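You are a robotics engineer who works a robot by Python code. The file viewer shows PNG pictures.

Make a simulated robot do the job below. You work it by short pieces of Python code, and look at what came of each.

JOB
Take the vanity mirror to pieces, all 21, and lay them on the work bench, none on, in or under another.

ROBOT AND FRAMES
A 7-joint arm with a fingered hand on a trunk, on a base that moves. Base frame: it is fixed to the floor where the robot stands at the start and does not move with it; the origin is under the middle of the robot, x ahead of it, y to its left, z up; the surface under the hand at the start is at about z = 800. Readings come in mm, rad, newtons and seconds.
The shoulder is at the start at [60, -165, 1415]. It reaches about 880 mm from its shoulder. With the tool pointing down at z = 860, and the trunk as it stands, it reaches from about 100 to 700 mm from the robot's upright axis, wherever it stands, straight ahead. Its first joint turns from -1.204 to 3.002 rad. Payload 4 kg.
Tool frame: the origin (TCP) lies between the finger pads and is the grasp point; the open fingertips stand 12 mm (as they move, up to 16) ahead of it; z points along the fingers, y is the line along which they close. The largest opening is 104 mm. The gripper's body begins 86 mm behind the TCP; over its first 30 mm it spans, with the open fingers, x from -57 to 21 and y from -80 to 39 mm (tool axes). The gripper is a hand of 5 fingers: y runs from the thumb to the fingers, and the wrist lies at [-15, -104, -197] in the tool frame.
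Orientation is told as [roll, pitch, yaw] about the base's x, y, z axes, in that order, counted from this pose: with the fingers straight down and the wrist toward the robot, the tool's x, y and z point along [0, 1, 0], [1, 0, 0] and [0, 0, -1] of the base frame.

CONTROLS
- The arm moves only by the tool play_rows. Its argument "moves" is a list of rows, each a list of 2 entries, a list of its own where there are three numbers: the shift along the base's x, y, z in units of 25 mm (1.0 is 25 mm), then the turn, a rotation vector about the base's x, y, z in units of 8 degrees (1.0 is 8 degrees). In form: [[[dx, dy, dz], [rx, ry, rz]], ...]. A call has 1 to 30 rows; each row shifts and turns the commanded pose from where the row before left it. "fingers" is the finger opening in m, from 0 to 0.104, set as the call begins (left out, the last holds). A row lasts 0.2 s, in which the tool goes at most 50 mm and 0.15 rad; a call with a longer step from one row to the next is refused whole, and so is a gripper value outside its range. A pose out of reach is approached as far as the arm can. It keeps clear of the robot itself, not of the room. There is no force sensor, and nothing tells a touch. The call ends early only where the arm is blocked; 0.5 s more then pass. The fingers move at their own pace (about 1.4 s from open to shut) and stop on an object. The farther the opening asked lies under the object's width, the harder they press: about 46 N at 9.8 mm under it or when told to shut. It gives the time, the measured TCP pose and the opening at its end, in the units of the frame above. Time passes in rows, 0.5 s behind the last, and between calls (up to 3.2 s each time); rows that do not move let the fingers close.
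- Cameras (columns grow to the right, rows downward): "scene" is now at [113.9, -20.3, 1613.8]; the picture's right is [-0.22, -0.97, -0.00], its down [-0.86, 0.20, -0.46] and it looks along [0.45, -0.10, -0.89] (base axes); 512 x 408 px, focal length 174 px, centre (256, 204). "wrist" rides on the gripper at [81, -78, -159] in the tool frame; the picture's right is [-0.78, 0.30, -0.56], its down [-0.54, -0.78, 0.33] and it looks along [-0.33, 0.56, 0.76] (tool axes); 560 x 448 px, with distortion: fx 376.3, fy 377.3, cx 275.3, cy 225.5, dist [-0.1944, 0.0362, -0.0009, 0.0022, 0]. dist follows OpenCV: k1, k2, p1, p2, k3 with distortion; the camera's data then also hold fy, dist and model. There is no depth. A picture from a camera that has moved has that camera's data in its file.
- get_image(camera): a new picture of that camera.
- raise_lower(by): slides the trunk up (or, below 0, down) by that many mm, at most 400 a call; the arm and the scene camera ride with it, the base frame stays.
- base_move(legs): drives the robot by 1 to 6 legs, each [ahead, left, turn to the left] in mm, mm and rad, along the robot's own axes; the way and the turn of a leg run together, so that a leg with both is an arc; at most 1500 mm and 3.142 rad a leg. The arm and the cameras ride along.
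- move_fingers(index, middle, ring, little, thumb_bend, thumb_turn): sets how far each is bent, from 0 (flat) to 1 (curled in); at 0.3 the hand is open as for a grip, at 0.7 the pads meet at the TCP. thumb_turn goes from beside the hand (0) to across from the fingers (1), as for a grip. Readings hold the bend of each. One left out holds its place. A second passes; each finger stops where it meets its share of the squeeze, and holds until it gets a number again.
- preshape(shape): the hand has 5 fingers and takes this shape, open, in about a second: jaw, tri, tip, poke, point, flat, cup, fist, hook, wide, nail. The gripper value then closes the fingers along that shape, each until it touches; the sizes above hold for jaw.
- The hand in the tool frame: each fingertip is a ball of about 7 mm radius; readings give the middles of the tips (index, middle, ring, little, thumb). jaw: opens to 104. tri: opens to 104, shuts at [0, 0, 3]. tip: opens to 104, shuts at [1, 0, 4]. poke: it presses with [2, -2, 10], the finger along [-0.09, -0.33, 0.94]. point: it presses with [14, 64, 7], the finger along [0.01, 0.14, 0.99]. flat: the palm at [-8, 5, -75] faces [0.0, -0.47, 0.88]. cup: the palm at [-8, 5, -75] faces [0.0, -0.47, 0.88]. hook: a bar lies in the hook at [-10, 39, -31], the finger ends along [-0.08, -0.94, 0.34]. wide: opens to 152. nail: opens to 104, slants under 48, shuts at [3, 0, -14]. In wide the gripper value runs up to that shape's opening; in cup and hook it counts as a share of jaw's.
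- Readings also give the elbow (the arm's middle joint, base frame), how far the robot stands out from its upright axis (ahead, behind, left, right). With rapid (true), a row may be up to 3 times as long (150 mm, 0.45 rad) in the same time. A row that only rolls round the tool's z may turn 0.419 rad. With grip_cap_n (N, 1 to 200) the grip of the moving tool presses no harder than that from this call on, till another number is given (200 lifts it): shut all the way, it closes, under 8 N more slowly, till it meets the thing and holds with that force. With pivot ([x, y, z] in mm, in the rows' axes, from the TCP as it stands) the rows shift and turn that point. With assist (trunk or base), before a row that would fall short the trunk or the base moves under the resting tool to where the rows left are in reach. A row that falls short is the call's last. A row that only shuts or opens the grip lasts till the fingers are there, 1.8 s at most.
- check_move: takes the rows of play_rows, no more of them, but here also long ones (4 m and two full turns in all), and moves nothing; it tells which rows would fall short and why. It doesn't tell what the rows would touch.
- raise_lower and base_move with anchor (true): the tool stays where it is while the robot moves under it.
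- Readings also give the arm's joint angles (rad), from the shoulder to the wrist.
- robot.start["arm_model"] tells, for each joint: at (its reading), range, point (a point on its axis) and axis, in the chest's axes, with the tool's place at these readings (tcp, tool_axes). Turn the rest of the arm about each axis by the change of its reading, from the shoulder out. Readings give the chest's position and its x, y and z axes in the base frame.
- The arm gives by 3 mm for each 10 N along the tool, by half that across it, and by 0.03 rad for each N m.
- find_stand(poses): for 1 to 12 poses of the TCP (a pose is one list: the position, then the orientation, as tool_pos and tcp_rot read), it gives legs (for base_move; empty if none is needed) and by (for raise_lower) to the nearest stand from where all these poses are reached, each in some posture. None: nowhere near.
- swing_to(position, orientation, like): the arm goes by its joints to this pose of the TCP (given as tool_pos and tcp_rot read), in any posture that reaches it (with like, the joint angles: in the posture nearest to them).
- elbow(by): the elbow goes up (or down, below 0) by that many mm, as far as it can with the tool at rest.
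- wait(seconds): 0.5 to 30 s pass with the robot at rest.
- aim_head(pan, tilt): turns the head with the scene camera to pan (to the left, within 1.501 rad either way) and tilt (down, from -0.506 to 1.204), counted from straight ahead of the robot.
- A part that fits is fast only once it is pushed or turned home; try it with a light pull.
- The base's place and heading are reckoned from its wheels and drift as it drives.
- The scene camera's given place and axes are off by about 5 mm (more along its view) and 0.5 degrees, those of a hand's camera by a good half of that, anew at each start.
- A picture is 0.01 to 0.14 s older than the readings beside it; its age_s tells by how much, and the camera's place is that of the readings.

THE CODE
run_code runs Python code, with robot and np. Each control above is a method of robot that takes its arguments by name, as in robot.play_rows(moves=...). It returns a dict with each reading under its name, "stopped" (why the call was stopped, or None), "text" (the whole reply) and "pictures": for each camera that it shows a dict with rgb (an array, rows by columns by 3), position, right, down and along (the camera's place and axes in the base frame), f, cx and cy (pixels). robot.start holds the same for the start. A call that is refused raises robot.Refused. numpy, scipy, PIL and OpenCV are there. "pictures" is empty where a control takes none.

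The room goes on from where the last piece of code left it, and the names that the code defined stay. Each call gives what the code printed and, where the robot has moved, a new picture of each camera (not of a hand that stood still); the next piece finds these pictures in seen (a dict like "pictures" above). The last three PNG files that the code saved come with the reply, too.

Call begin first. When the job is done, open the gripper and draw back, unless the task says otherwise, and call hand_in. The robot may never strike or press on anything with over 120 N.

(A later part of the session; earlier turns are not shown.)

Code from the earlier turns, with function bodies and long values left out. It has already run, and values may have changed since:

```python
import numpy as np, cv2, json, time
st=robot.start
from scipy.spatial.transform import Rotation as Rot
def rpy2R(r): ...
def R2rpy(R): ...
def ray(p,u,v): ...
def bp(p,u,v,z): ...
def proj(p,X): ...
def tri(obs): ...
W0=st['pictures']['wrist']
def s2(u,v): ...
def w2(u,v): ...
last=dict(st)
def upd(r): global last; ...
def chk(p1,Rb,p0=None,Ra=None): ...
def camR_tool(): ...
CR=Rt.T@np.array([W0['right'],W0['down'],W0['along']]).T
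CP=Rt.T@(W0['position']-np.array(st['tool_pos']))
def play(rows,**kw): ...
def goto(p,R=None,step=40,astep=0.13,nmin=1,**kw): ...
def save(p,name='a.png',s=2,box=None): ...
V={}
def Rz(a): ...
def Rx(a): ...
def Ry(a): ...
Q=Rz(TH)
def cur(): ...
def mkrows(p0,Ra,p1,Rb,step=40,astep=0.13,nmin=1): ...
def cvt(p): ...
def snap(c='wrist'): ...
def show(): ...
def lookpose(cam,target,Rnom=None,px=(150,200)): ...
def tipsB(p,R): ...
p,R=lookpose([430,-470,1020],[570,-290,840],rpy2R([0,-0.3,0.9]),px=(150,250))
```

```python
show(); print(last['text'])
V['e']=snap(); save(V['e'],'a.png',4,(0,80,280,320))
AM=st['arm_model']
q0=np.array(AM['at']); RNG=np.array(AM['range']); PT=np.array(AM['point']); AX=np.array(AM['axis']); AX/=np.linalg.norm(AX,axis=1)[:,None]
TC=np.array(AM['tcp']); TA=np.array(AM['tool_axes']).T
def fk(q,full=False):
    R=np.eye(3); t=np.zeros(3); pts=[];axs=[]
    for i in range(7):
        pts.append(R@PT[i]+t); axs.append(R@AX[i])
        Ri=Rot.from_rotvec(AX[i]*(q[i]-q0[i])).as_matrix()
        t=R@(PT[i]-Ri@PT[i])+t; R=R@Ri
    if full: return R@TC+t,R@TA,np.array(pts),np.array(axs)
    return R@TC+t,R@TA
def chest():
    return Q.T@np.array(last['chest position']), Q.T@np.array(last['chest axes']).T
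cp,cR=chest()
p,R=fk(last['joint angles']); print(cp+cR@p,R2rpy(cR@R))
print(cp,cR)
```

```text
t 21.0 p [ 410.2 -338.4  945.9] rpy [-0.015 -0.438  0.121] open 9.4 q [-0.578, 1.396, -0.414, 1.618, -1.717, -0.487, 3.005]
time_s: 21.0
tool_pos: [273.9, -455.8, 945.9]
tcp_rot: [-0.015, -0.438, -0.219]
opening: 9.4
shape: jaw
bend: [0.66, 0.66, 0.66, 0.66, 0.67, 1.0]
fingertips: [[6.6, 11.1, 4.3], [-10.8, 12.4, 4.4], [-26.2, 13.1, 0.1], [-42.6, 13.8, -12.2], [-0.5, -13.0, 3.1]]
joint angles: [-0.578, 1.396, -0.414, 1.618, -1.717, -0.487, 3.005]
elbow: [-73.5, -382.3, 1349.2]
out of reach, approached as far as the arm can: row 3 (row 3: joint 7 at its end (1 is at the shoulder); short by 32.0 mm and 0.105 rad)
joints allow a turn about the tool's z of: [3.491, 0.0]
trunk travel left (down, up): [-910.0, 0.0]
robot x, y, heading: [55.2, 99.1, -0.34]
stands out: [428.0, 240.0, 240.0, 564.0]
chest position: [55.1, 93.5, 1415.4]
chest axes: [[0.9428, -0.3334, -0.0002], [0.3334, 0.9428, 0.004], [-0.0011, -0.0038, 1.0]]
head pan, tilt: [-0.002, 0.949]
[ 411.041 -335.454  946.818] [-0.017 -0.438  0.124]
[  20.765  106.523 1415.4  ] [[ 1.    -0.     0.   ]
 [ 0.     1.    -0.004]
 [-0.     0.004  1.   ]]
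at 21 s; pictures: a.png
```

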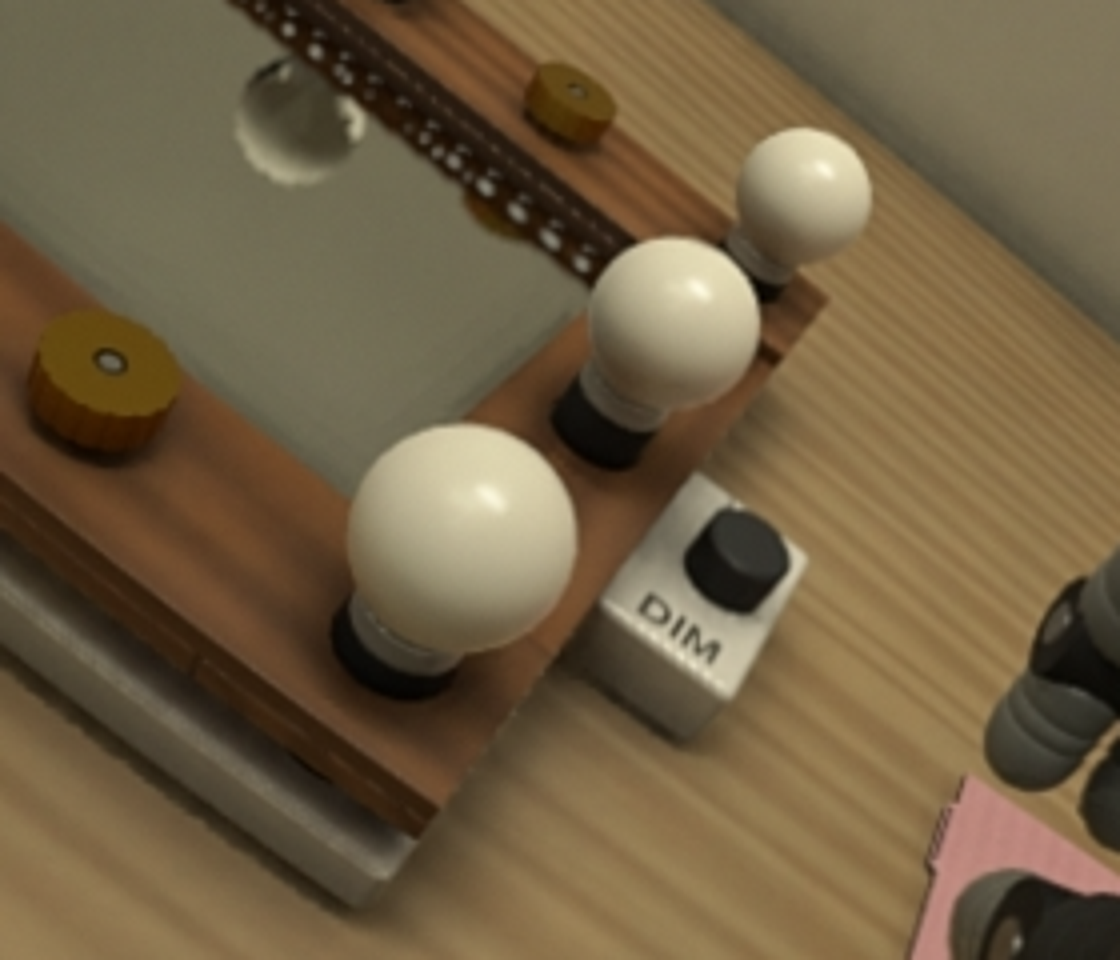

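```python
def upd(r):
    global last
    last=r
    r['bad']=False
    if r.get('stopped'): print('STOPPED:',r['stopped']); r['bad']=True
    for l in r['text'].split('\n'):
        if 'out of reach' in l or 'short' in l or 'block' in l: print('!!',l); r['bad']=True
    return r
def play(rows,**kw):
    r=None
    for i in range(0,len(rows),30):
        r=upd(robot.play_rows(moves=rows[i:i+30],**kw))
        if r['bad']: break
    return r
goto([400,-260,1000],[0,-0.4,-0.1]); show()
goto([450,-250,1020],[0,0,-0.1]); show()
print(last['text'])
```

```text
t 22.1 p [ 399.5 -259.2 1000.2] rpy [-0.004 -0.4   -0.102] open 9.4 q [-0.745, 1.557, -0.332, 2.084, -0.813, -0.805, 2.293]
t 23.4 p [ 451.4 -248.3 1019.5] rpy [ 0.001  0.002 -0.1  ] open 9.4 q [-0.229, 1.408, -0.298, 2.035, 0.59, -0.735, 0.995]
time_s: 23.4
tool_pos: [342.8, -384.6, 1019.5]
tcp_rot: [0.001, 0.002, -0.44]
opening: 9.4
shape: jaw
bend: [0.66, 0.66, 0.66, 0.66, 0.67, 1.0]
fingertips: [[6.6, 11.1, 4.3], [-10.8, 12.4, 4.4], [-26.2, 13.1, 0.1], [-42.6, 13.8, -12.2], [-0.5, -13.0, 3.1]]
joint angles: [-0.229, 1.408, -0.298, 2.035, 0.59, -0.735, 0.995]
elbow: [-48.2, -395.2, 1349.7]
joints allow a turn about the tool's z of: [2.269, -0.349]
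trunk travel left (down, up): [-910.0, 0.0]
robot x, y, heading: [55.2, 99.1, -0.34]
stands out: [483.0, 240.0, 240.0, 576.0]
chest position: [56.5, 93.6, 1410.7]
chest axes: [[0.9429, -0.3332, -0.0012], [0.3332, 0.9429, 0.0037], [-0.0001, -0.0039, 1.0]]
head pan, tilt: [-0.002, 0.949]
at 23 s; pictures: scene, wrist
```

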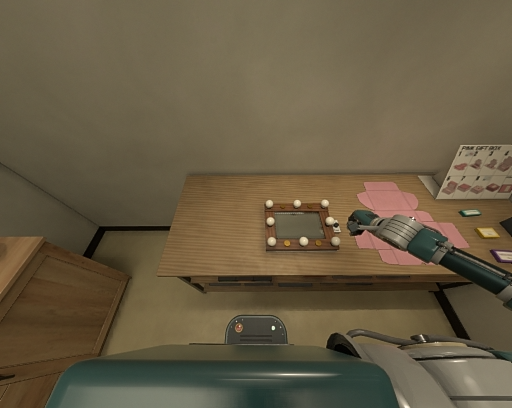

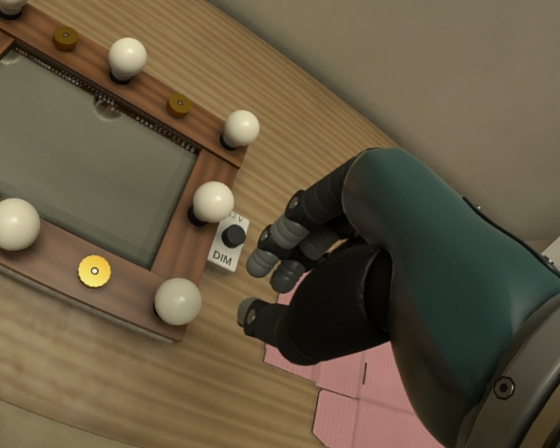

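```python
goto([520,-130,1000],[0,0,0]); show()
r=upd(robot.elbow(by=-170)); show(); print(r['text'])
def rollchk(total,n=12):
    return robot.check_move(moves=[[[0,0,0],[0,0,np.degrees(total)/n/8]]]*n)['text'].split('\n')[0]
print(rollchk(2.4)); print(rollchk(-2.4))
```

```text
t 24.7 p [ 519.2 -131.9 1001.2] rpy [0.006 0.    0.003] open 9.4 q [0.22, 0.918, -0.538, 1.946, 0.483, -1.075, 0.717]
!! out of reach, approached as far as the arm can: row 1
t 26.3 p [ 521.  -129.1 1000.2] rpy [ 0.001 -0.003  0.005] open 9.4 q [0.049, 0.206, 0.131, 1.943, 0.253, -1.363, -0.049]
time_s: 26.3
tool_pos: [448.1, -295.4, 1000.2]
tcp_rot: [0.001, -0.003, -0.335]
opening: 9.4
shape: jaw
bend: [0.66, 0.66, 0.66, 0.66, 0.67, 1.0]
fingertips: [[6.6, 11.1, 4.3], [-10.8, 12.4, 4.4], [-26.2, 13.1, 0.1], [-42.6, 13.8, -12.2], [-0.5, -13.0, 3.1]]
joint angles: [0.049, 0.206, 0.131, 1.943, 0.253, -1.363, -0.049]
elbow: [67.6, -157.5, 1081.8]
out of reach, approached as far as the arm can: row 1
trunk travel left (down, up): [-905.0, 5.0]
robot x, y, heading: [55.1, 99.1, -0.34]
stands out: [552.0, 240.0, 240.0, 305.0]
chest position: [59.0, 96.9, 1410.2]
chest axes: [[0.9428, -0.3333, -0.0016], [0.3333, 0.9428, 0.0014], [0.0011, -0.0019, 1.0]]
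head pan, tilt: [-0.002, 0.949]
every row is in reach
every row is in reach
at 26 s; pictures: scene, wrist
```

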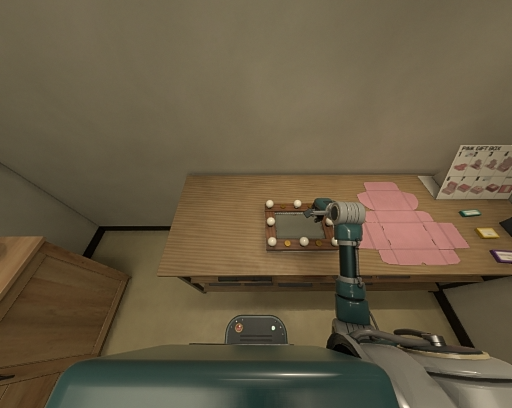

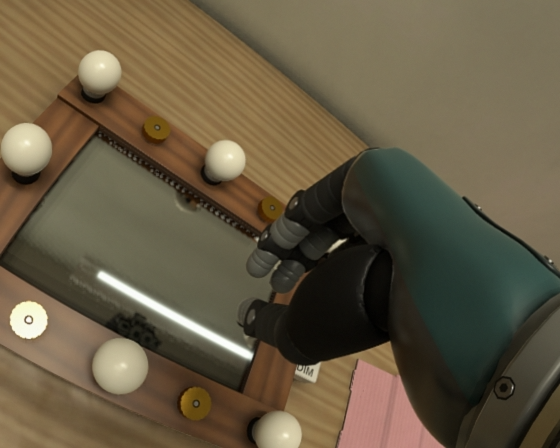

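```python
CAMK=dict(f=376.3,fy=377.3,cx=275.3,cy=225.5,dist=W0['dist'])
def aimpos(target,R,z,px=(150,200)):
    d=R@ray(dict(CAMK,right=CR[:,0],down=CR[:,1],along=CR[:,2]),*px)
    c=R@CP; zc=z+c[2]; t=(target[2]-zc)/d[2]
    return np.array(target,float)-d*t-c
CAL=[]
for yaw,z in [(0,1030),(-0.8,1030),(-1.6,1030),(0,1000),(0.8,1030),(1.6,1030)]:
    R=rpy2R([0,0,yaw]); p=aimpos([570,-108,870],R,z,(150,190))
    t=chk(p,R)['text'].split('\n')[0]
    print(yaw,p,t)
    if 'every' not in t: continue
    goto(p,R); robot.wait(seconds=0.5); show()
    CAL.append(snap())
def sheet(ps,name,cols=3,s=1,box=None):
    ims=[(p['rgb'] if isinstance(p,dict) else p) for p in ps]
    if box: ims=[i[box[1]:box[3],box[0]:box[2]] for i in ims]
    while len(ims)%cols: ims.append(np.zeros_like(ims[0]))
    im=np.vstack([np.hstack(ims[i:i+cols]) for i in range(0,len(ims),cols)])
    save(im,name,s)
sheet(CAL,'a.png')
```

```text
0 [ 464.199 -182.852 1030.   ] every row is in reach
t 27.4 p [ 461.3 -186.4 1030.5] rpy [-0.001 -0.005  0.005] open 9.4 q [-0.086, 0.295, 0.311, 2.108, 0.428, -1.442, -0.108]
-0.8 [ 442.592  -84.253 1030.   ] every row is in reach
t 29.7 p [ 443.6  -84.8 1030.8] rpy [ 0.001  0.008 -0.811] open 9.4 q [-0.01, 0.188, -0.237, 2.201, -0.386, -1.805, 0.929]
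-1.6 [ 498.269   -0.058 1030.   ] every row is in reach
t 34.9 p [ 498.     1.6 1029.8] rpy [-0.003 -0.003 -1.598] open 9.4 q [1.246, 0.449, -1.707, 1.674, 1.073, -1.963, 2.868]
0 [ 481.505 -183.477 1000.   ] every row is in reach
t 39.0 p [ 481.7 -182.3  999.4] rpy [ 0.002 -0.002 -0.001] open 9.4 q [1.471, 1.29, -2.173, 2.005, 0.387, -0.668, 1.421]
0.8 [ 549.983 -236.047 1030.   ] every row is in reach
t 42.1 p [ 551.2 -236.5 1031.9] rpy [-0.002 -0.002  0.801] open 9.4 q [1.412, 1.223, -1.934, 1.459, 2.192, -0.572, -1.005]
1.6 [ 647.91  -211.571 1030.   ] would fall short: row 3 (row 3: the arm is stretched; short by 5.0 mm and 0.035 rad; the last pose is in reach with the trunk moved by -50.0 mm; with assist the robot looks for a place from which the rows are in reach)
at 43 s; pictures: scene, wrist, a.png
```

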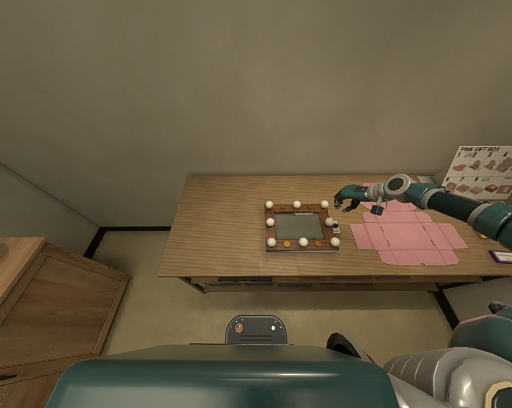

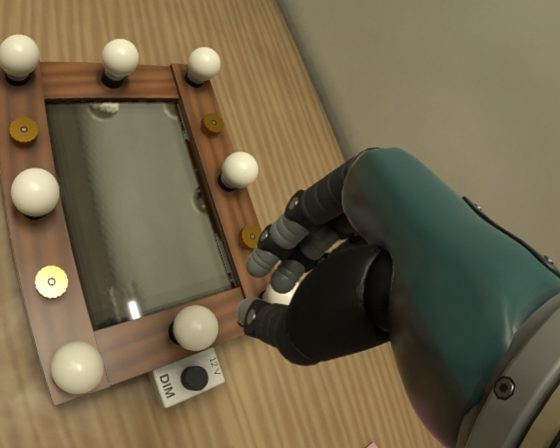

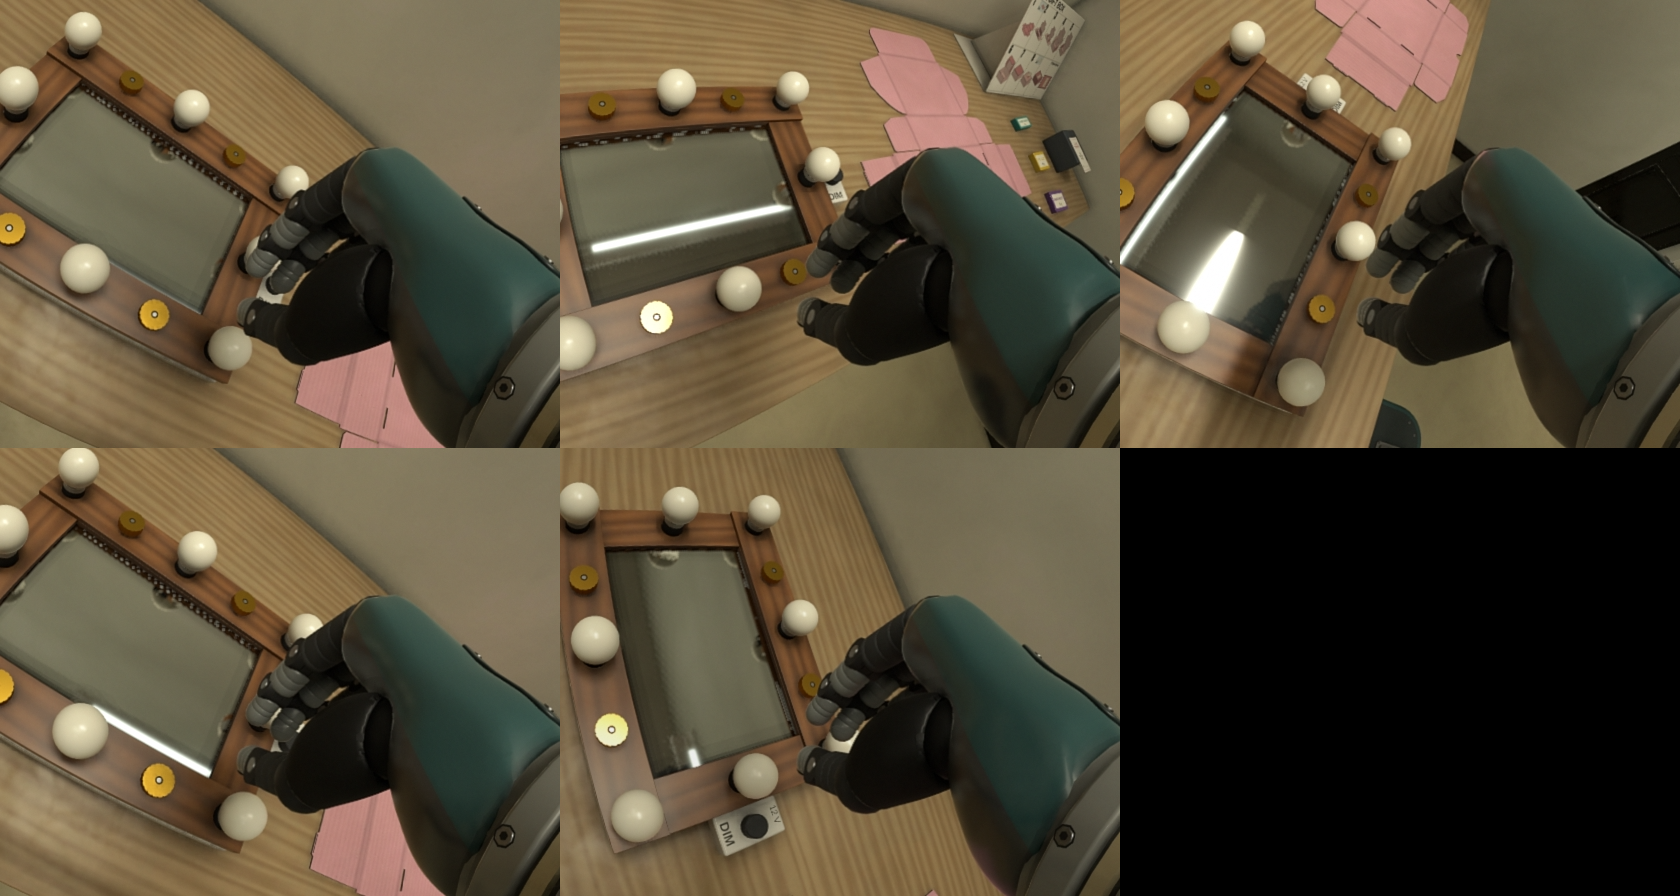

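```python
from scipy.optimize import least_squares
from scipy.ndimage import map_coordinates, gaussian_filter
def rays(p,uv):
    uv=np.asarray(uv,float).reshape(-1,1,2)
    K=np.array([[p['f'],0,p['cx']],[0,p.get('fy',p['f']),p['cy']],[0,0,1]])
    xy=cv2.undistortPointsIter(uv,K,np.array(p.get('dist',np.zeros(5))),None,None,(3,50,1e-9))[:,0]
    d=np.array(p['along'])+xy[:,:1]*np.array(p['right'])+xy[:,1:]*np.array(p['down'])
    return d/np.linalg.norm(d,axis=1)[:,None]
def sphere_fit(p,X,r=21.,win=0.35):
    im=p['rgb'].astype(float)
    ch=gaussian_filter(im[...,2],0.7)
    d=np.array(X)-p['position']; L=np.linalg.norm(d); d/=L; al=np.arcsin(r/L)
    for it in range(3):
        e1=np.cross(d,[0,0.3,1.]); e1/=np.linalg.norm(e1); e2=np.cross(d,e1)
        w=[win,0.18,0.12][it]
        ss=np.linspace(1-w,1+w,41); E=[]
        for th in np.linspace(0,2*np.pi,72,endpoint=False):
            e=np.cos(th)*e1+np.sin(th)*e2
            dd=np.cos(al*ss)[:,None]*d+np.sin(al*ss)[:,None]*e
            uv=proj(p,p['position']+dd*100)
            if uv.min()<1 or uv[:,0].max()>im.shape[1]-2 or uv[:,1].max()>im.shape[0]-2: continue
            v=map_coordinates(ch,[uv[:,1],uv[:,0]],order=1); g=-np.gradient(v)
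            k=np.argmax(g)
            if 0<k<40:
                den=g[k-1]-2*g[k]+g[k+1]; kk=k+(0.5*(g[k-1]-g[k+1])/den if den<0 else 0)
                s=np.interp(kk,np.arange(41),ss); E.append(np.cos(al*s)*d+np.sin(al*s)*e)
        if len(E)<25: return None
        E=np.array(E)
        def f(x):
            dn=d+x[0]*e1+x[1]*e2; dn/=np.linalg.norm(dn)
            return (np.arccos(np.clip(E@dn,-1,1))-x[2])*p['f']
        s=least_squares(f,[0,0,al],loss='cauchy',f_scale=0.5)
        d=d+s.x[0]*e1+s.x[1]*e2; d/=np.linalg.norm(d); al=s.x[2]
    inl=(np.abs(s.fun)<0.7).sum()
    return proj(p,p['position']+d*100)[0],al,inl
B0={}
for n,uv in dict(BL=(83,31),ML=(18,86),BM=(191,107),BR=(291,182),FM=(85,268),FR=(230,347)).items(): B0[n]=bp(CAL[0],*uv,888)
B0['FL']=bp(CAL[4],19,54,888); B0['MR']=bp(CAL[4],196,328,888)
print(B0)
ALLV=CAL+[V['b'],V['c'],V['d'],V['e']]
OBS=[]
for i,p in enumerate(ALLV):
    for n,X in B0.items():
        uv=proj(p,X)[0]
        if not(0<uv[0]<560 and 0<uv[1]<448): continue
        o=sphere_fit(p,X)
        if o and o[2]>=38: OBS.append((i,n,o[0],o[1])); print(i,n,(o[0]-uv).round(1),round(np.sin(o[1])*np.linalg.norm(X-p['position']),2),o[2])
```

```text
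{'BL': array([669.573,  43.22 , 888.   ]), 'ML': array([571.104,  43.126, 888.   ]), 'BM': array([671.491, -95.051, 888.   ]), 'BR': array([ 670.922, -234.253,  888.   ]), 'FM': array([468.879, -97.739, 888.   ]), 'FR': array([ 470.479, -236.481,  888.   ]), 'FL': array([464.893,  35.55 , 888.   ]), 'MR': array([ 567.726, -242.977,  888.   ])}
0 BL [-0.1 -0.4] 19.0 53
0 ML [-1.7  2.2] 19.49 40
0 BM [0.3 0.1] 18.66 52
0 BR [1.  0.2] 19.34 44
0 FM [-0.4 -0.3] 18.95 71
0 FR [-0.3  0.5] 19.12 68
1 BM [-1.3 -3.7] 18.93 60
1 BR [-1.4 -4.7] 18.44 46
1 FM [-3.6 -4.8] 19.15 72
2 ML [-7.5 -1.8] 18.71 53
2 BM [-7.5 -2.8] 18.98 64
2 FM [-8.2 -2.3] 19.24 62
3 BL [0.7 2.6] 19.1 42
3 BM [1.  3.3] 18.83 52
3 FM [1.4 2.6] 18.84 62
3 FR [0.4 2.5] 19.01 71
4 BL [-1.3  2.6] 17.65 44
4 ML [-4.8  5.6] 19.4 61
4 BM [-2.1  6.5] 19.25 60
4 FM [-2.8  8.4] 19.22 72
4 FL [-0.9  1.3] 19.16 50
4 MR [-0.7 -0.6] 19.04 72
5 BL [-1.1 -1.7] 17.62 38
5 ML [-2.7  4.2] 19.21 63
5 BM [-0.8  2.3] 18.8 52
5 BR [0.1 2. ] 19.08 49
5 FM [-1.4  3.2] 18.97 72
5 FR [-1.   3.6] 19.12 65
5 MR [-4.8  0.1] 21.64 39
6 BM [-3.3  1.2] 15.98 38
6 BR [-3.8  0.2] 16.48 45
8 MR [-4.3  4.5] 19.25 67
at 43 s; pictures: none, as the robot has not moved
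```

```python
def sphere_fit(p,X,r=19.,win=0.4):
    im=gaussian_filter(p['rgb'].astype(float),(0.6,0.6,0))
    d=np.array(X)-p['position']; L=np.linalg.norm(d); d/=L; al=np.arcsin(r/L); al0=al
    for it in range(3):
        e1=np.cross(d,[0,0.3,1.]); e1/=np.linalg.norm(e1); e2=np.cross(d,e1)
        w=[win,0.2,0.12][it]
        ss=np.linspace(1-w,1+w,41); E=[]
        for th in np.linspace(0,2*np.pi,72,endpoint=False):
            e=np.cos(th)*e1+np.sin(th)*e2
            dd=np.cos(al*ss)[:,None]*d+np.sin(al*ss)[:,None]*e
            uv=proj(p,p['position']+dd*100)
            if uv.min()<1 or uv[:,0].max()>im.shape[1]-2 or uv[:,1].max()>im.shape[0]-2: continue
            v=np.stack([map_coordinates(im[...,c],[uv[:,1],uv[:,0]],order=1) for c in range(3)],1)
            g=np.linalg.norm(np.gradient(v,axis=0),axis=1)
            k=np.argmax(g)
            if 0<k<40:
                den=g[k-1]-2*g[k]+g[k+1]; kk=k+(0.5*(g[k-1]-g[k+1])/den if den<0 else 0)
                s=np.interp(kk,np.arange(41),ss); E.append(np.cos(al*s)*d+np.sin(al*s)*e)
        if len(E)<25: return None
        E=np.array(E)
        def f(x):
            dn=d+x[0]*e1+x[1]*e2; dn/=np.linalg.norm(dn)
            return np.r_[(np.arccos(np.clip(E@dn,-1,1))-x[2])*p['f']]
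        best=None
        for x0 in ([[0,0]] if it else [[0,0],[.2,0],[-.2,0],[0,.2],[0,-.2]]):
            s=least_squares(f,[x0[0]*al,x0[1]*al,al0],loss='cauchy',f_scale=0.5)
            if best is None or s.cost<best.cost: best=s
        s=best
        d=d+s.x[0]*e1+s.x[1]*e2; d/=np.linalg.norm(d); al=s.x[2]
    inl=(np.abs(s.fun)<0.7).sum()
    return proj(p,p['position']+d*100)[0],al,inl
OBS=[]
for i,p in enumerate(ALLV):
    for n,X in B0.items():
        uv=proj(p,X)[0]
        if not(0<uv[0]<560 and 0<uv[1]<448): continue
        o=sphere_fit(p,X)
        if o and o[2]>=45 and abs(np.sin(o[1])*np.linalg.norm(X-p['position'])-19)<1: OBS.append((i,n,o[0],o[1]))
print(len(OBS))
def corr(p,c):
    p=dict(p); M=np.array([p['right'],p['down'],p['along']]).T
    p['position']=p['position']+M@c[:3]
    M=M@Rot.from_rotvec(c[3:6]).as_matrix()
    p['right'],p['down'],p['along']=M.T
    return p
names=list(B0)
def res(x):
    c=x[:6]*[1,1,1,.01,.01,.01]; r=x[6]; X=x[7:].reshape(-1,3); out=[]
    ps=[corr(p,c) for p in ALLV]
    for i,n,uv,al in OBS:
        P=X[names.index(n)]
        out+=list(proj(ps[i],P)[0]-uv); out.append(2*(np.arcsin(r/np.linalg.norm(P-ps[i]['position']))-al)*376)
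    return np.r_[out,x[:3]/6,x[3:6]/1.0]
s=least_squares(res,np.r_[np.zeros(6),19,np.array([B0[n] for n in names]).ravel()],loss='soft_l1')
print(s.x[:7]); 
for n,X in zip(names,s.x[7:].reshape(-1,3)): print(n,X.round(1))
for o,r in zip(OBS,s.fun[:-6].reshape(-1,3)): print(o[0],o[1],r.round(1),end=' | ')
```

```text
36
[ 1.799 -0.197 -0.94  -0.791  0.5   -0.14  19.789]
BL [679.7  43.8 876.2]
ML [573.2  43.6 874.8]
BM [ 679.2 -101.   876.8]
BR [ 679.9 -245.5  876.7]
FM [ 469.8 -102.1  876.9]
FR [ 470.3 -246.8  877.4]
FL [467.8  39.7 877.7]
MR [ 574.3 -245.9  877.4]
0 BL [0.3 0.6 0. ] | 0 BM [-0.   2.   0.8] | 0 FM [0.5 2.4 0.1] | 0 FR [ 0.3  2.1 -0.3] | 1 BM [-0.5  1.2  0.1] | 1 BR [-0.9  1.3  0.8] | 1 FM [-0.3  1.6 -0.3] | 2 ML [-0.1 -0.5  0.3] | 2 BM [-0.2 -2.1 -0.1] | 2 BR [ 0.1 -1.7 -0. ] | 2 FM [-0.2 -1.3 -0.2] | 3 BL [-0.3 -1.5 -0.1] | 3 BM [-0.7 -0.4  0.4] | 3 FM [-0.7 -0.3  0.1] | 3 FR [-0.6 -0.2 -0.4] | 4 ML [ 0.2 -0.3 -0.3] | 4 BM [ 1.1 -0.3 -0.2] | 4 FM [ 0.9 -0.7 -0.1] | 4 FR [ 0.6 -0.7  0.6] | 4 FL [0. 0. 0.] | 4 MR [-0.1 -0.4 -0.2] | 5 ML [-0.7  0.4 -0.2] | 5 BM [ 0.5 -0.   0.5] | 5 BR [ 0.1 -0.2 -0.2] | 5 FM [0.3 0.  0.2] | 5 FR [ 0.4  0.2 -0.1] | 5 MR [ 0.2  0.2 -0.1] | 6 BL [ 0.1  0.4 -0.3] | 6 BM [ 0.4  0.1 -0.1] | 6 BR [0.2 0.  0.2] | 7 BM [-0.4 -0.6 -0.1] | 7 BR [-0.2 -0.7 -0.3] | 7 MR [ 0.1 -0.2  0.1] | 8 BM [-0.3  0.5  0.3] | 8 BR [-0.   0.7  0.2] | 8 MR [-0.   0.3 -0.4] |
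at 43 s; pictures: none, as the robot has not moved
```

```python
CC=s.x[:6]*[1,1,1,.01,.01,.01]
BULB={n:X for n,X in zip(names,s.x[7:].reshape(-1,3))}
CAL=[corr(p,CC) for p in CAL]
for k in 'bcde': V[k]=corr(V[k],CC)
def snap(c='wrist'):
    r=robot.get_image(camera=c)
    p=cvt(r['pictures'][c]); p['tcp']=cur(); p['tips']=np.array(last['fingertips'])
    return corr(p,CC) if c=='wrist' else p
CP=CP+CR@CC[:3]; CR=CR@Rot.from_rotvec(CC[3:]).as_matrix()
print(CP,CR)
def T(n,obs):
    X,e=tri(obs); print(n,X.round(1),e); return X
NUT={}
NUT['FL']=T('sFL',[(CAL[0],9,228),(CAL[1],96.5,317),(CAL[2],201.5,308.5),(CAL[4],23.5,129.5),(V['c'],*w2(269,527))])
NUT['FR']=T('sFR',[(CAL[0],154.5,314),(CAL[1],235.5,271),(CAL[2],249,194.5),(CAL[4],51.5,282),(V['d'],*w2(182,464))])
NUT['BL']=T('sBL',[(CAL[0],132.5,79.5),(CAL[1],42,103),(CAL[4],213.5,122.5),(V['c'],*w2(201,251))])
NUT['BR']=T('sBR',[(CAL[0],236.5,154),(CAL[1],173.5,97),(CAL[2],87,86.5),(CAL[4],252.5,236),(V['d'],*w2(274,279))])
def e4(u,v): return ((u+.5)/4-.5,80+(v+.5)/4-.5)
T('rail FR top',[(V['d'],*w2(386,646)),(V['e'],*e4(441,806)),(CAL[4],55,404)])
T('rail FR bot',[(V['d'],*w2(371,662)),(V['e'],*e4(421,840))])
T('base FR bot',[(V['d'],*w2(333,702)),(V['e'],*e4(357,906))])
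T('dim top front right',[(V['e'],*e4(729,697)),(CAL[4],165,406),(V['d'],*w2(434,563))])
T('knob top',[(V['e'],*e4(752,545)),(CAL[4],195,378),(V['b'],284,255)])
T('pink corner',[(V['d'],*w2(540,756)),(V['e'],212,368),(CAL[0],295.5,402)])
T('pink corner2',[(V['d'],*w2(510,579)),(V['e'],242,274)])
```

```text
[  80.547  -78.9   -162.242] [[-0.773 -0.533 -0.344]
 [ 0.293 -0.781  0.551]
 [-0.562  0.326  0.76 ]]
sFL [469.7 -29.5 857.6] [array([-0.2,  1.5]), array([-0.9,  1.1]), array([-0.7, -1.4]), array([ 1.1, -1.6]), array([0.9, 0.9])]
sFR [ 469.9 -174.3  859. ] [array([-0.,  2.]), array([-0.9,  1.2]), array([-0.6, -1.8]), array([ 0.3, -1.7]), array([ 0.6, -0.2])]
sBL [679.9 -28.7 857.6] [array([-0.2,  0.9]), array([-1.,  1.]), array([ 1.6, -0.7]), array([0.7, 0.4])]
sBR [ 679.6 -173.2  858.3] [array([-1.,  1.]), array([-0.8,  0.9]), array([-0.3, -1.8]), array([ 0.2, -0.3]), array([ 0.7, -0.4])]
rail FR top [ 446.6 -271.   844.5] [array([ 0.1, -0.9]), array([-0. ,  1.1]), array([-0.1, -0.3])]
rail FR bot [ 447.5 -271.4  832.8] [array([ 0. , -0.7]), array([-0.2,  0.7])]
base FR bot [ 445.1 -268.9  807.6] [array([ 0.1, -1.4]), array([-0.4,  1.4])]
dim top front right [ 540.8 -309.2  826.1] [array([-0. ,  0.3]), array([-0.,  0.]), array([ 0. , -0.3])]
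knob top [ 572.9 -292.4  842.5] [array([-0.4,  0.2]), array([ 0.1, -0.4]), array([0.5, 0.2])]
pink corner [ 467.2 -386.5  801.3] [array([-0. , -1.4]), array([1.5, 1.2]), array([-1.3,  0.1])]
pink corner2 [ 600.  -384.8  803.7] [array([ 0.1, -0.9]), array([-0.3,  1. ])]
at 43 s; pictures: none, as the robot has not moved
```

```python
def ik(p,R,qi,cp=None,cR=None,ez=None,it=60):
    if cp is None: cp,cR=chest()
    pt=cR.T@(np.array(p)-cp); Rt=cR.T@R; q=np.array(qi,float)
    for _ in range(it):
        pp,RR,pts,axs=fk(q,True)
        e=np.r_[(pt-pp)/300,Rot.from_matrix(Rt@RR.T).as_rotvec()]
        J=np.vstack([np.cross(axs,pp-pts).T/300,axs.T])
        if ez is not None:
            Je=np.cross(axs,pts[3]-pts)[:,2]/300; Je[3:]=0
            J=np.vstack([J,0.3*Je]); e=np.r_[e,0.3*(ez-cp[2]-pts[3][2])/300]
        dq=J.T@np.linalg.solve(J@J.T+1e-4*np.eye(len(e)),e)
        q+=dq*min(1,0.3/(np.abs(dq).max()+1e-9))
        if np.abs(dq).max()<1e-5: break
    return q,np.linalg.norm(e[:6])
QN=np.array([0.1, 0.6, -0.3, 1.8, 0.4, -1.1, 0.3])
for n in ['FL','BR']:
  for ez in [1150,1220]:
    print(n,ez)
    q,e=ik(BULB[n],rpy2R([0,0,0]),QN,ez=ez); qa=q.copy(); L=[]
    for y in np.arange(0,-2.1,-0.1):
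        qa,e=ik(BULB[n],rpy2R([0,0,y]),qa,ez=ez); L.insert(0,(y,qa.copy(),e))
    qa=q.copy()
    for y in np.arange(0.1,2.5,0.1):
        qa,e=ik(BULB[n],rpy2R([0,0,y]),qa,ez=ez); L.append((y,qa.copy(),e))
    for y,qa,e in L[::4]: print(round(y,1),qa.round(2),round(e,3),'OUT' if (qa<RNG[:,0]).any() or (qa>RNG[:,1]).any() else '')
```

```text
FL 1150
-2.0 [ 0.63  0.17 -1.12  1.18  0.47 -2.01  2.85] 0.0 OUT
-1.6 [ 0.62  0.24 -1.25  1.34  0.35 -1.95  2.59] 0.0 
-1.2 [ 0.6   0.33 -1.32  1.49  0.2  -1.84  2.31] 0.0 
-0.8 [ 0.55  0.43 -1.33  1.63  0.05 -1.66  2.  ] 0.0 
-0.4 [ 0.46  0.54 -1.26  1.73 -0.05 -1.4   1.65] 0.0 
0.0 [ 0.35  0.61 -1.12  1.77 -0.03 -1.1   1.22] 0.0 
0.4 [ 0.26  0.65 -0.95  1.75  0.22 -0.83  0.64] 0.0 
0.8 [ 0.25  0.65 -0.84  1.68  0.68 -0.75 -0.1 ] 0.0 
1.2 [ 0.31  0.61 -0.79  1.56  1.1  -0.87 -0.77] 0.0 
1.6 [ 0.41  0.54 -0.78  1.41  1.3  -1.12 -1.25] 0.0 
2.0 [ 0.5   0.44 -0.78  1.25  1.32 -1.39 -1.63] 0.0 
2.4 [ 0.57  0.32 -0.75  1.1   1.2  -1.64 -1.98] 0.0 
FL 1220
-2.0 [ 0.95  0.22 -1.68  1.18  1.04 -1.78  3.11] 0.0 OUT
-1.6 [ 0.95  0.26 -1.75  1.34  0.84 -1.76  2.88] 0.0 
-1.2 [ 0.94  0.33 -1.8   1.49  0.61 -1.7   2.62] 0.0 
-0.8 [ 0.91  0.43 -1.82  1.63  0.38 -1.58  2.34] 0.0 
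-0.4 [ 0.86  0.55 -1.79  1.73  0.18 -1.38  2.02] 0.0 
0.0 [ 0.79  0.67 -1.7   1.77  0.07 -1.09  1.64] 0.0 
0.4 [ 0.7   0.76 -1.56  1.75  0.15 -0.76  1.15] 0.0 
0.8 [ 0.66  0.79 -1.44  1.68  0.59 -0.53  0.39] 0.0 
1.2 [ 0.68  0.76 -1.38  1.56  1.28 -0.56 -0.57] 0.0 
1.6 [ 0.75  0.69 -1.38  1.41  1.65 -0.78 -1.21] 0.0 
2.0 [ 0.82  0.59 -1.4   1.25  1.76 -1.06 -1.62] 0.0 
2.4 [ 0.87  0.47 -1.43  1.1   1.74 -1.31 -1.94] 0.0 
BR 1150
-2.0 [ 0.9   0.14  0.04  0.28 -0.57 -1.37  2.03] 0.177 
-1.6 [ 0.84  0.13  0.05  0.34 -0.65 -1.2   1.7 ] 0.103 
-1.2 [ 0.7   0.14  0.05  0.55 -0.57 -1.06  1.29] 0.142 
-0.8 [ 0.6   0.19  0.05  0.74 -0.33 -0.89  0.82] 0.059 
-0.4 [ 0.58  0.18  0.27  0.79 -0.07 -0.75  0.11] 0.0 
0.0 [ 0.59  0.31  0.11  0.7   0.48 -0.76 -0.46] 0.088 
0.4 [ 0.69  0.36  0.11  0.49  0.81 -0.88 -1.07] 0.146 
0.8 [ 0.8   0.38  0.11  0.32  0.9  -1.05 -1.53] 0.15 
1.2 [ 0.87  0.39  0.11  0.26  0.85 -1.23 -1.87] 0.213 
1.6 [ 0.91  0.37  0.09  0.24  0.74 -1.4  -2.17] 0.293 
2.0 [ 0.96  0.32  0.32  0.21  0.32 -1.54 -2.5 ] 0.356 
2.4 [ 0.98  0.29  0.32  0.21  0.11 -1.62 -2.78] 0.398 
BR 1220
-2.0 [ 0.9   0.16  0.16  0.34 -0.67 -1.42  2.03] 0.247 
-1.6 [ 1.    0.13  0.05  0.07 -0.7  -1.08  1.81] 0.072 
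-1.2 [ 0.88  0.34 -0.96  0.46  0.26 -1.04  1.6 ] 0.0 
-0.8 [ 0.83  0.53 -1.12  0.73  0.4  -0.86  1.36] 0.0 
-0.4 [ 0.78  0.61 -1.07  0.79  0.58 -0.62  0.88] 0.0 
0.0 [ 0.77  0.62 -0.97  0.69  1.13 -0.49 -0.04] 0.0 
0.4 [ 0.84  0.35  0.3   0.27  0.67 -0.82 -1.23] 0.001 
0.8 [ 0.82  0.35  0.3   0.37  0.7  -1.09 -1.56] 0.107 
1.2 [ 0.88  0.33  0.49  0.3   0.46 -1.29 -1.91] 0.208 
1.6 [ 1.01  0.32  0.49  0.12  0.31 -1.42 -2.28] 0.307 
2.0 [ 0.95  0.34  0.13  0.23  0.5  -1.56 -2.48] 0.366 
2.4 [ 0.94  0.21  0.12  0.36  0.29 -1.75 -2.89] 0.526
at 43 s; pictures: none, as the robot has not moved
```

```python
def swing(p,R,like):
    R=np.array(R); 
    if R.shape==(3,): R=rpy2R(R)
    return upd(robot.swing_to(position=list(map(float,Q@np.array(p,float))),orientation=list(map(float,R2rpy(Q@R))),like=list(map(float,like))))
goto([540,-180,1060],[0,0,0.2]); show()
q,e=ik([520,-120,1060],rpy2R([0,0,0]),QN,ez=1200); print(q,e)
swing([520,-120,1060],[0,0,0],q); show()
r=upd(robot.base_move(legs=[[50,0,0]])); show()
r=upd(robot.raise_lower(by=-60)); show()
r=upd(robot.preshape(shape='tri')); print(r['text'])
```

```text
t 44.2 p [ 541.5 -180.2 1058. ] rpy [0.001 0.003 0.2  ] open 9.4 q [1.628, 1.258, -2.103, 1.89, 0.92, -0.583, 0.812]
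[ 0.254  0.899 -0.414  2.069  0.558 -1.277  0.67 ] 2.1472124072050437e-08
t 47.4 p [ 519.9 -120.  1060.1] rpy [ 0.005  0.004 -0.002] open 9.4 q [0.26, 0.883, -0.412, 2.066, 0.555, -1.293, 0.665]
t 49.0 p [ 570.5 -120.9 1059.8] rpy [0.003 0.004 0.   ] open 9.4 q [0.262, 0.883, -0.414, 2.066, 0.555, -1.293, 0.665]
t 50.3 p [ 570.2 -120.3 1000.2] rpy [ 0.004  0.    -0.002] open 9.4 q [0.264, 0.885, -0.415, 2.068, 0.555, -1.295, 0.667]
time_s: 51.2
tool_pos: [497.4, -303.9, 999.8]
tcp_rot: [0.004, 0.002, -0.342]
opening: 102.6
shape: tri
bend: [0.31, 0.31, 0.93, 0.93, 0.3, 0.97]
fingertips: [[9.6, 57.9, 3.7], [-9.0, 57.2, 4.1], [-24.7, -7.8, -50.7], [-35.9, -9.9, -57.1], [-0.1, -57.3, 2.0]]
joint angles: [0.264, 0.885, -0.414, 2.066, 0.557, -1.293, 0.665]
elbow: [87.0, -362.3, 1137.7]
trunk travel left (down, up): [-839.0, 71.0]
robot x, y, heading: [103.5, 81.3, -0.344]
stands out: [575.0, 240.0, 240.0, 508.0]
chest position: [106.2, 77.3, 1344.2]
chest axes: [[0.9425, -0.3342, -0.0017], [0.3342, 0.9425, 0.0031], [0.0005, -0.0035, 1.0]]
head pan, tilt: [-0.002, 0.949]
at 51 s; pictures: scene, wrist
```

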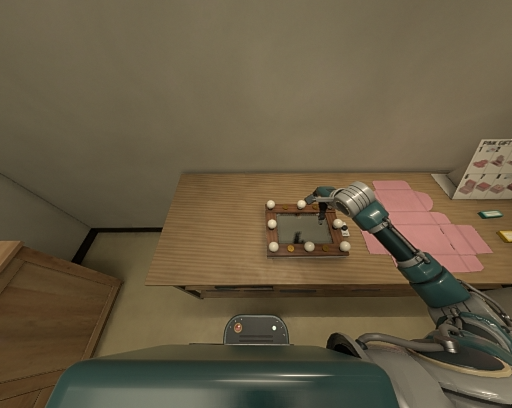

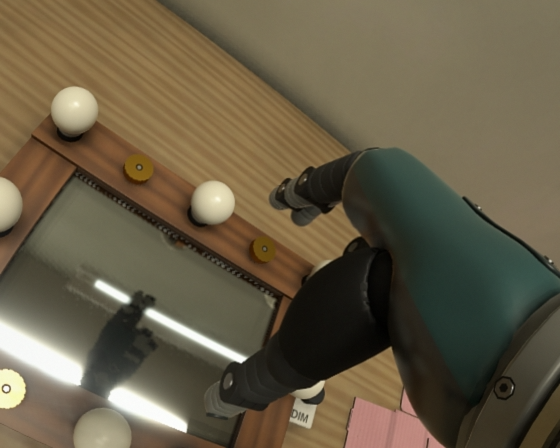

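```python
def grip(w,n=1,**kw):
    return upd(robot.play_rows(moves=[[[0,0,0],[0,0,0]]]*n,fingers=w/1000,**kw))
def draw(p,pts=(),circ=(),s=2,box=None,lines=()):
    im=cv2.resize(p['rgb'],None,fx=s,fy=s,interpolation=cv2.INTER_CUBIC).copy()
    f=lambda X:(proj(p,X)+.5)*s-.5
    for X in pts:
        u=f(X)[0]; cv2.drawMarker(im,(int(round(u[0])),int(round(u[1]))),(255,0,0),cv2.MARKER_CROSS,9,1)
    for X,r in circ:
        d=np.array(X)-p['position']; L=np.linalg.norm(d); d/=L; e1=np.cross(d,[0,.3,1]); e1/=np.linalg.norm(e1); e2=np.cross(d,e1); al=np.arcsin(r/L)
        th=np.linspace(0,2*np.pi,40)[:,None]
        u=f(p['position']+100*(np.cos(al)*d+np.sin(al)*(np.cos(th)*e1+np.sin(th)*e2)))
        cv2.polylines(im,[np.round(u*16).astype(np.int32)],True,(0,255,255),1,cv2.LINE_AA,4)
    for L in lines:
        L=np.array(L,float); P=np.vstack([np.linspace(L[i],L[i+1],8) for i in range(len(L)-1)])
        P=P[(P-p['position'])@p['along']>20]
        if len(P)>1: cv2.polylines(im,[np.round(f(P)*16).astype(np.int32)],False,(0,255,0),1,cv2.LINE_AA,4)
    if box: im=im[int(box[1]*s):int(box[3]*s),int(box[0]*s):int(box[2]*s)]
    return im
def tipc(p,idx=(0,1,4)): return [(p['tcp'][0]+p['tcp'][1]@p['tips'][i],7) for i in idx]
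for w in [80,60,40,28,15,0]:
    grip(w); print(w,last['opening'],last['fingertips'],last['bend'],last['time_s'])
grip(62)
p=snap(); save(draw(p,pts=NUT.values(),circ=tipc(p)+[(X,19.8) for X in BULB.values()]),'a.png',1)
```

```text
80 80.9 [[9.1, 46.8, 3.9], [-7.6, 46.1, 4.2], [-25.5, -7.6, -54.9], [-36.1, -7.7, -62.3], [-0.4, -45.9, 4.3]] [0.39, 0.4, 0.95, 0.96, 0.39, 0.99] 52.5
60 58.7 [[8.4, 36.7, 4.1], [-8.0, 37.4, 3.7], [-25.5, -7.6, -54.9], [-37.0, -8.2, -62.3], [0.4, -38.2, 3.6]] [0.47, 0.47, 0.95, 0.96, 0.48, 1.0] 53.8
40 38.1 [[7.6, 27.1, 3.4], [-9.4, 26.5, 3.6], [-25.5, -7.6, -54.9], [-36.4, -8.3, -60.8], [0.4, -27.4, 3.1]] [0.54, 0.55, 0.95, 0.96, 0.55, 1.0] 55.1
28 27.5 [[8.7, 19.8, 4.0], [-8.6, 20.2, 2.6], [-25.5, -7.6, -54.9], [-36.8, -8.3, -61.8], [-0.2, -19.3, 3.0]] [0.6, 0.61, 0.95, 0.96, 0.59, 1.0] 56.2
15 13.1 [[8.7, 14.1, 3.4], [-8.2, 14.5, 4.0], [-25.5, -7.6, -54.9], [-36.5, -8.1, -62.0], [-0.7, -13.4, 3.0]] [0.64, 0.64, 0.95, 0.96, 0.65, 1.0] 57.7
0 0.0 [[8.1, 1.5, 3.6], [-8.7, 0.9, 3.4], [-24.5, -7.3, -56.1], [-36.8, -8.5, -61.8], [-0.9, -4.5, 1.8]] [0.71, 0.71, 0.95, 0.96, 0.7, 1.0] 58.8
at 60 s; pictures: scene, wrist, a.png
```

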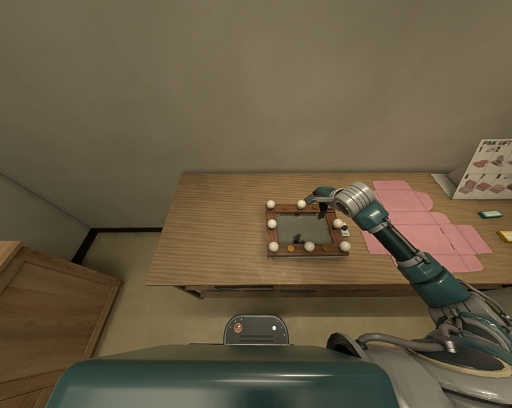

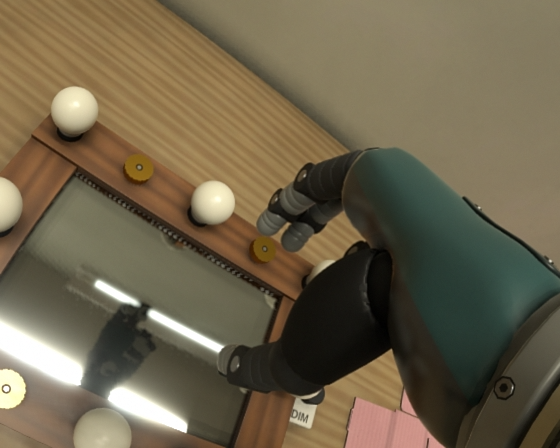

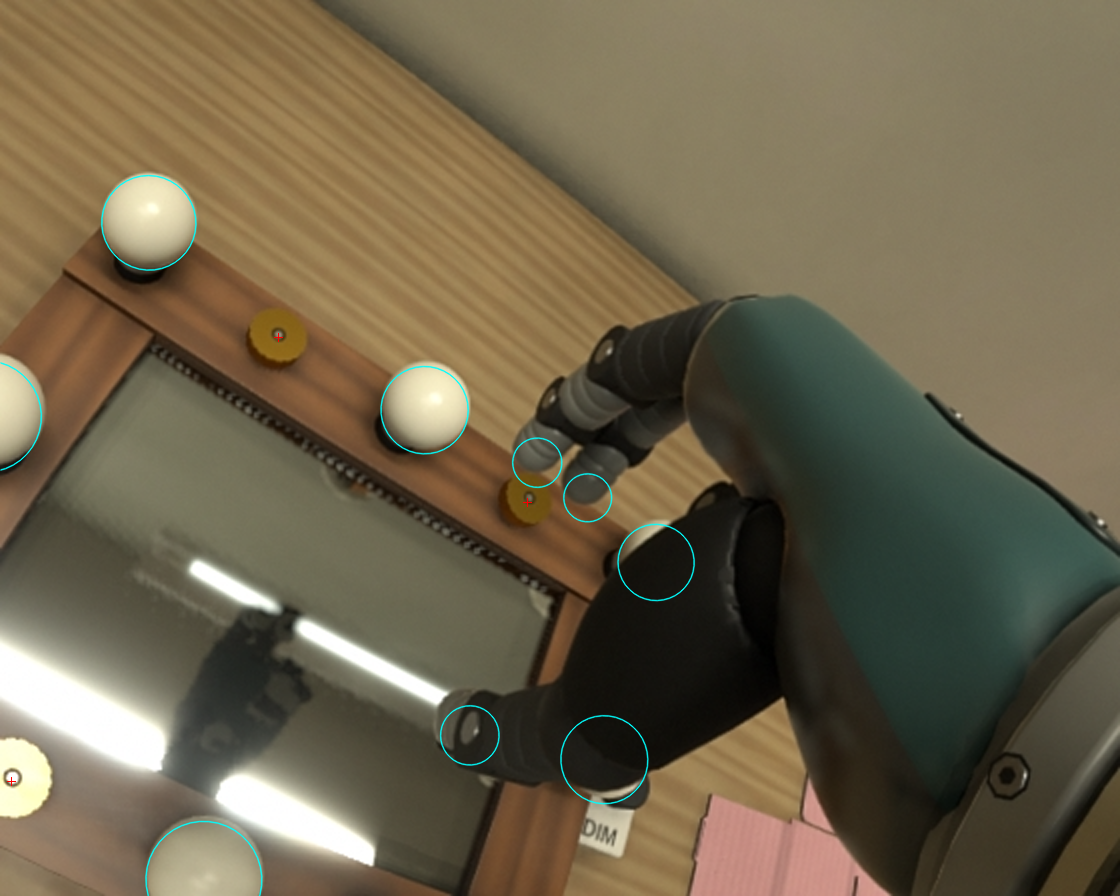

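```python
CMD=list(cur())
def sync(): CMD[:]=list(cur())
def asR(R):
    R=np.array(R,float); return rpy2R(R) if R.shape==(3,) else R
def err():
    p,R=cur(); return p-CMD[0],Rot.from_matrix(R@CMD[1].T).as_rotvec()
def rep(tag=''):
    p,R=cur(); e,w=err()
    print(tag,'p',p.round(1),'rpy',R2rpy(R).round(3),'err',e.round(1),w.round(3),'op',last['opening'],'q',np.round(last['joint angles'],2),'ez',last['elbow'][2])
def path(wps,**kw):
    rows=[]; p0,Ra=CMD
    for w in wps:
        p,R=w[0],w[1]; o=w[2] if len(w)>2 else {}
        p=p0 if p is None else np.array(p,float); R=Ra if R is None else asR(R)
        rows+=mkrows(p0,Ra,p,R,**o); p0,Ra=p,R
    r=play(rows,**kw)
    if r['bad']: sync()
    else: CMD[:]=[p0,Ra]
    return r
def mv(p=None,R=None,step=40,astep=0.13,nmin=1,**kw):
    return path([(p,R,dict(step=step,astep=astep,nmin=nmin))],**kw)
def dz(d,step=8,**kw): return mv(CMD[0]+[0,0,d],step=step,**kw)
X=BULB['FL']=np.array([469.6,42.8,877])
mv([X[0],X[1],960],[0,0,0]); rep()
mv([X[0],X[1],920],step=20); rep()
p=snap(); o=sphere_fit(p,X,19.8); print(o,proj(p,X), 19.8/np.sin(o[1]),np.linalg.norm(X-p['position']), bp(p,*o[0],877))
save(draw(p,pts=NUT.values(),circ=tipc(p)+[(X,19.8) for X in BULB.values()]),'a.png',1)
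print(rollchk(2.0)); print(rollchk(-1.0))
```

```text
p [470.8  43.4 958.1] rpy [0.005 0.002 0.002] err [ 1.2  0.6 -1.9] [0.005 0.002 0.002] op 62.6 q [ 0.16  0.55 -0.75  2.28  0.02 -1.57  0.9 ] ez 1050.4
 p [468.6  43.7 920.6] rpy [ 0.003 -0.001 -0.   ] err [-1.   0.9  0.6] [ 0.003 -0.001  0.   ] op 62.6 q [ 0.11  0.56 -0.78  2.2  -0.04 -1.44  0.94] ez 1054.3
(array([226.617, 307.59 ]), np.float64(0.0857822990504046), np.int64(72)) [[228.382 305.151]] 231.10017418929587 233.79258564296228 [467.653  43.282 877.   ]
every row is in reach
every row is in reach
at 63 s; pictures: scene, wrist, a.png
```

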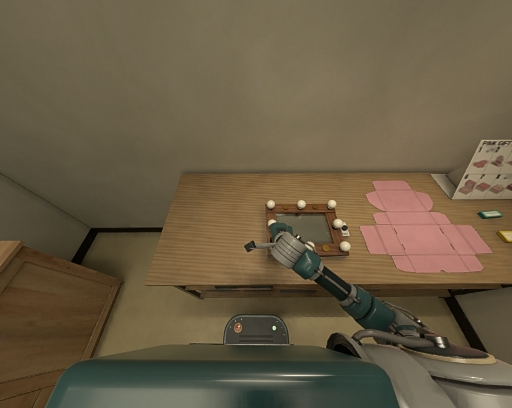

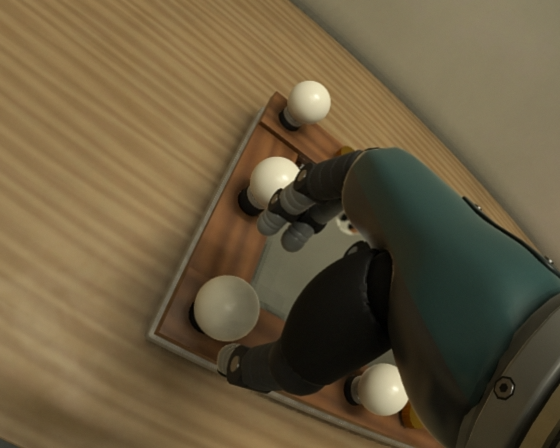

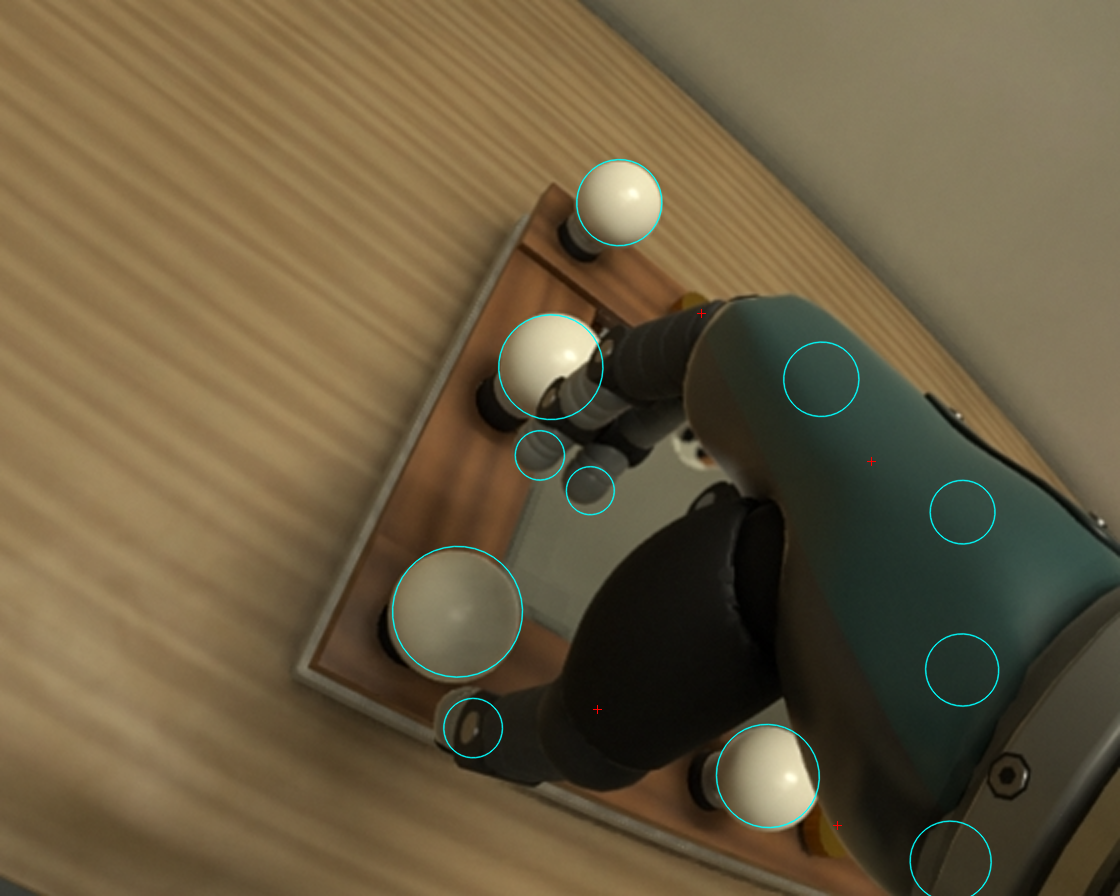

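```python
r=robot.get_image(camera='wrist'); print(r['text'])
L=[];LR=[]
for p in CAL+[V[k] for k in 'bcde']+[p]:
    tp,tR=p['tcp']; M=np.array([p['right'],p['down'],p['along']]).T
    L.append(tR.T@(p['position']-tp)); LR.append(Rot.from_matrix((tR.T@M)@CR.T).as_rotvec())
    print(L[-1],LR[-1])
print(np.mean(L,0),np.mean(LR,0),CP)
```

```text
taken
[  82.516  -75.062 -162.043] [0.004 0.002 0.   ]
[  82.544  -78.467 -163.175] [ 0.002  0.002 -0.002]
[  79.632  -81.869 -160.772] [-0.     0.001 -0.005]
[  78.74   -77.775 -160.878] [ 0.002  0.003 -0.002]
[  80.516  -78.574 -160.703] [ 0.002  0.002 -0.004]
[  80.705  -79.381 -161.045] [ 0.003  0.001 -0.001]
[  81.696  -77.822 -161.279] [-0.     0.001 -0.   ]
[  80.496  -77.603 -160.328] [ 0.001  0.    -0.   ]
[  80.674  -77.109 -161.119] [-0.     0.005 -0.002]
[  80.56   -77.891 -160.818] [-0.001  0.001  0.   ]
[  80.808  -78.155 -161.216] [ 0.001  0.002 -0.002] [  80.547  -78.9   -162.242]
at 63 s; pictures: none, as the robot has not moved
```

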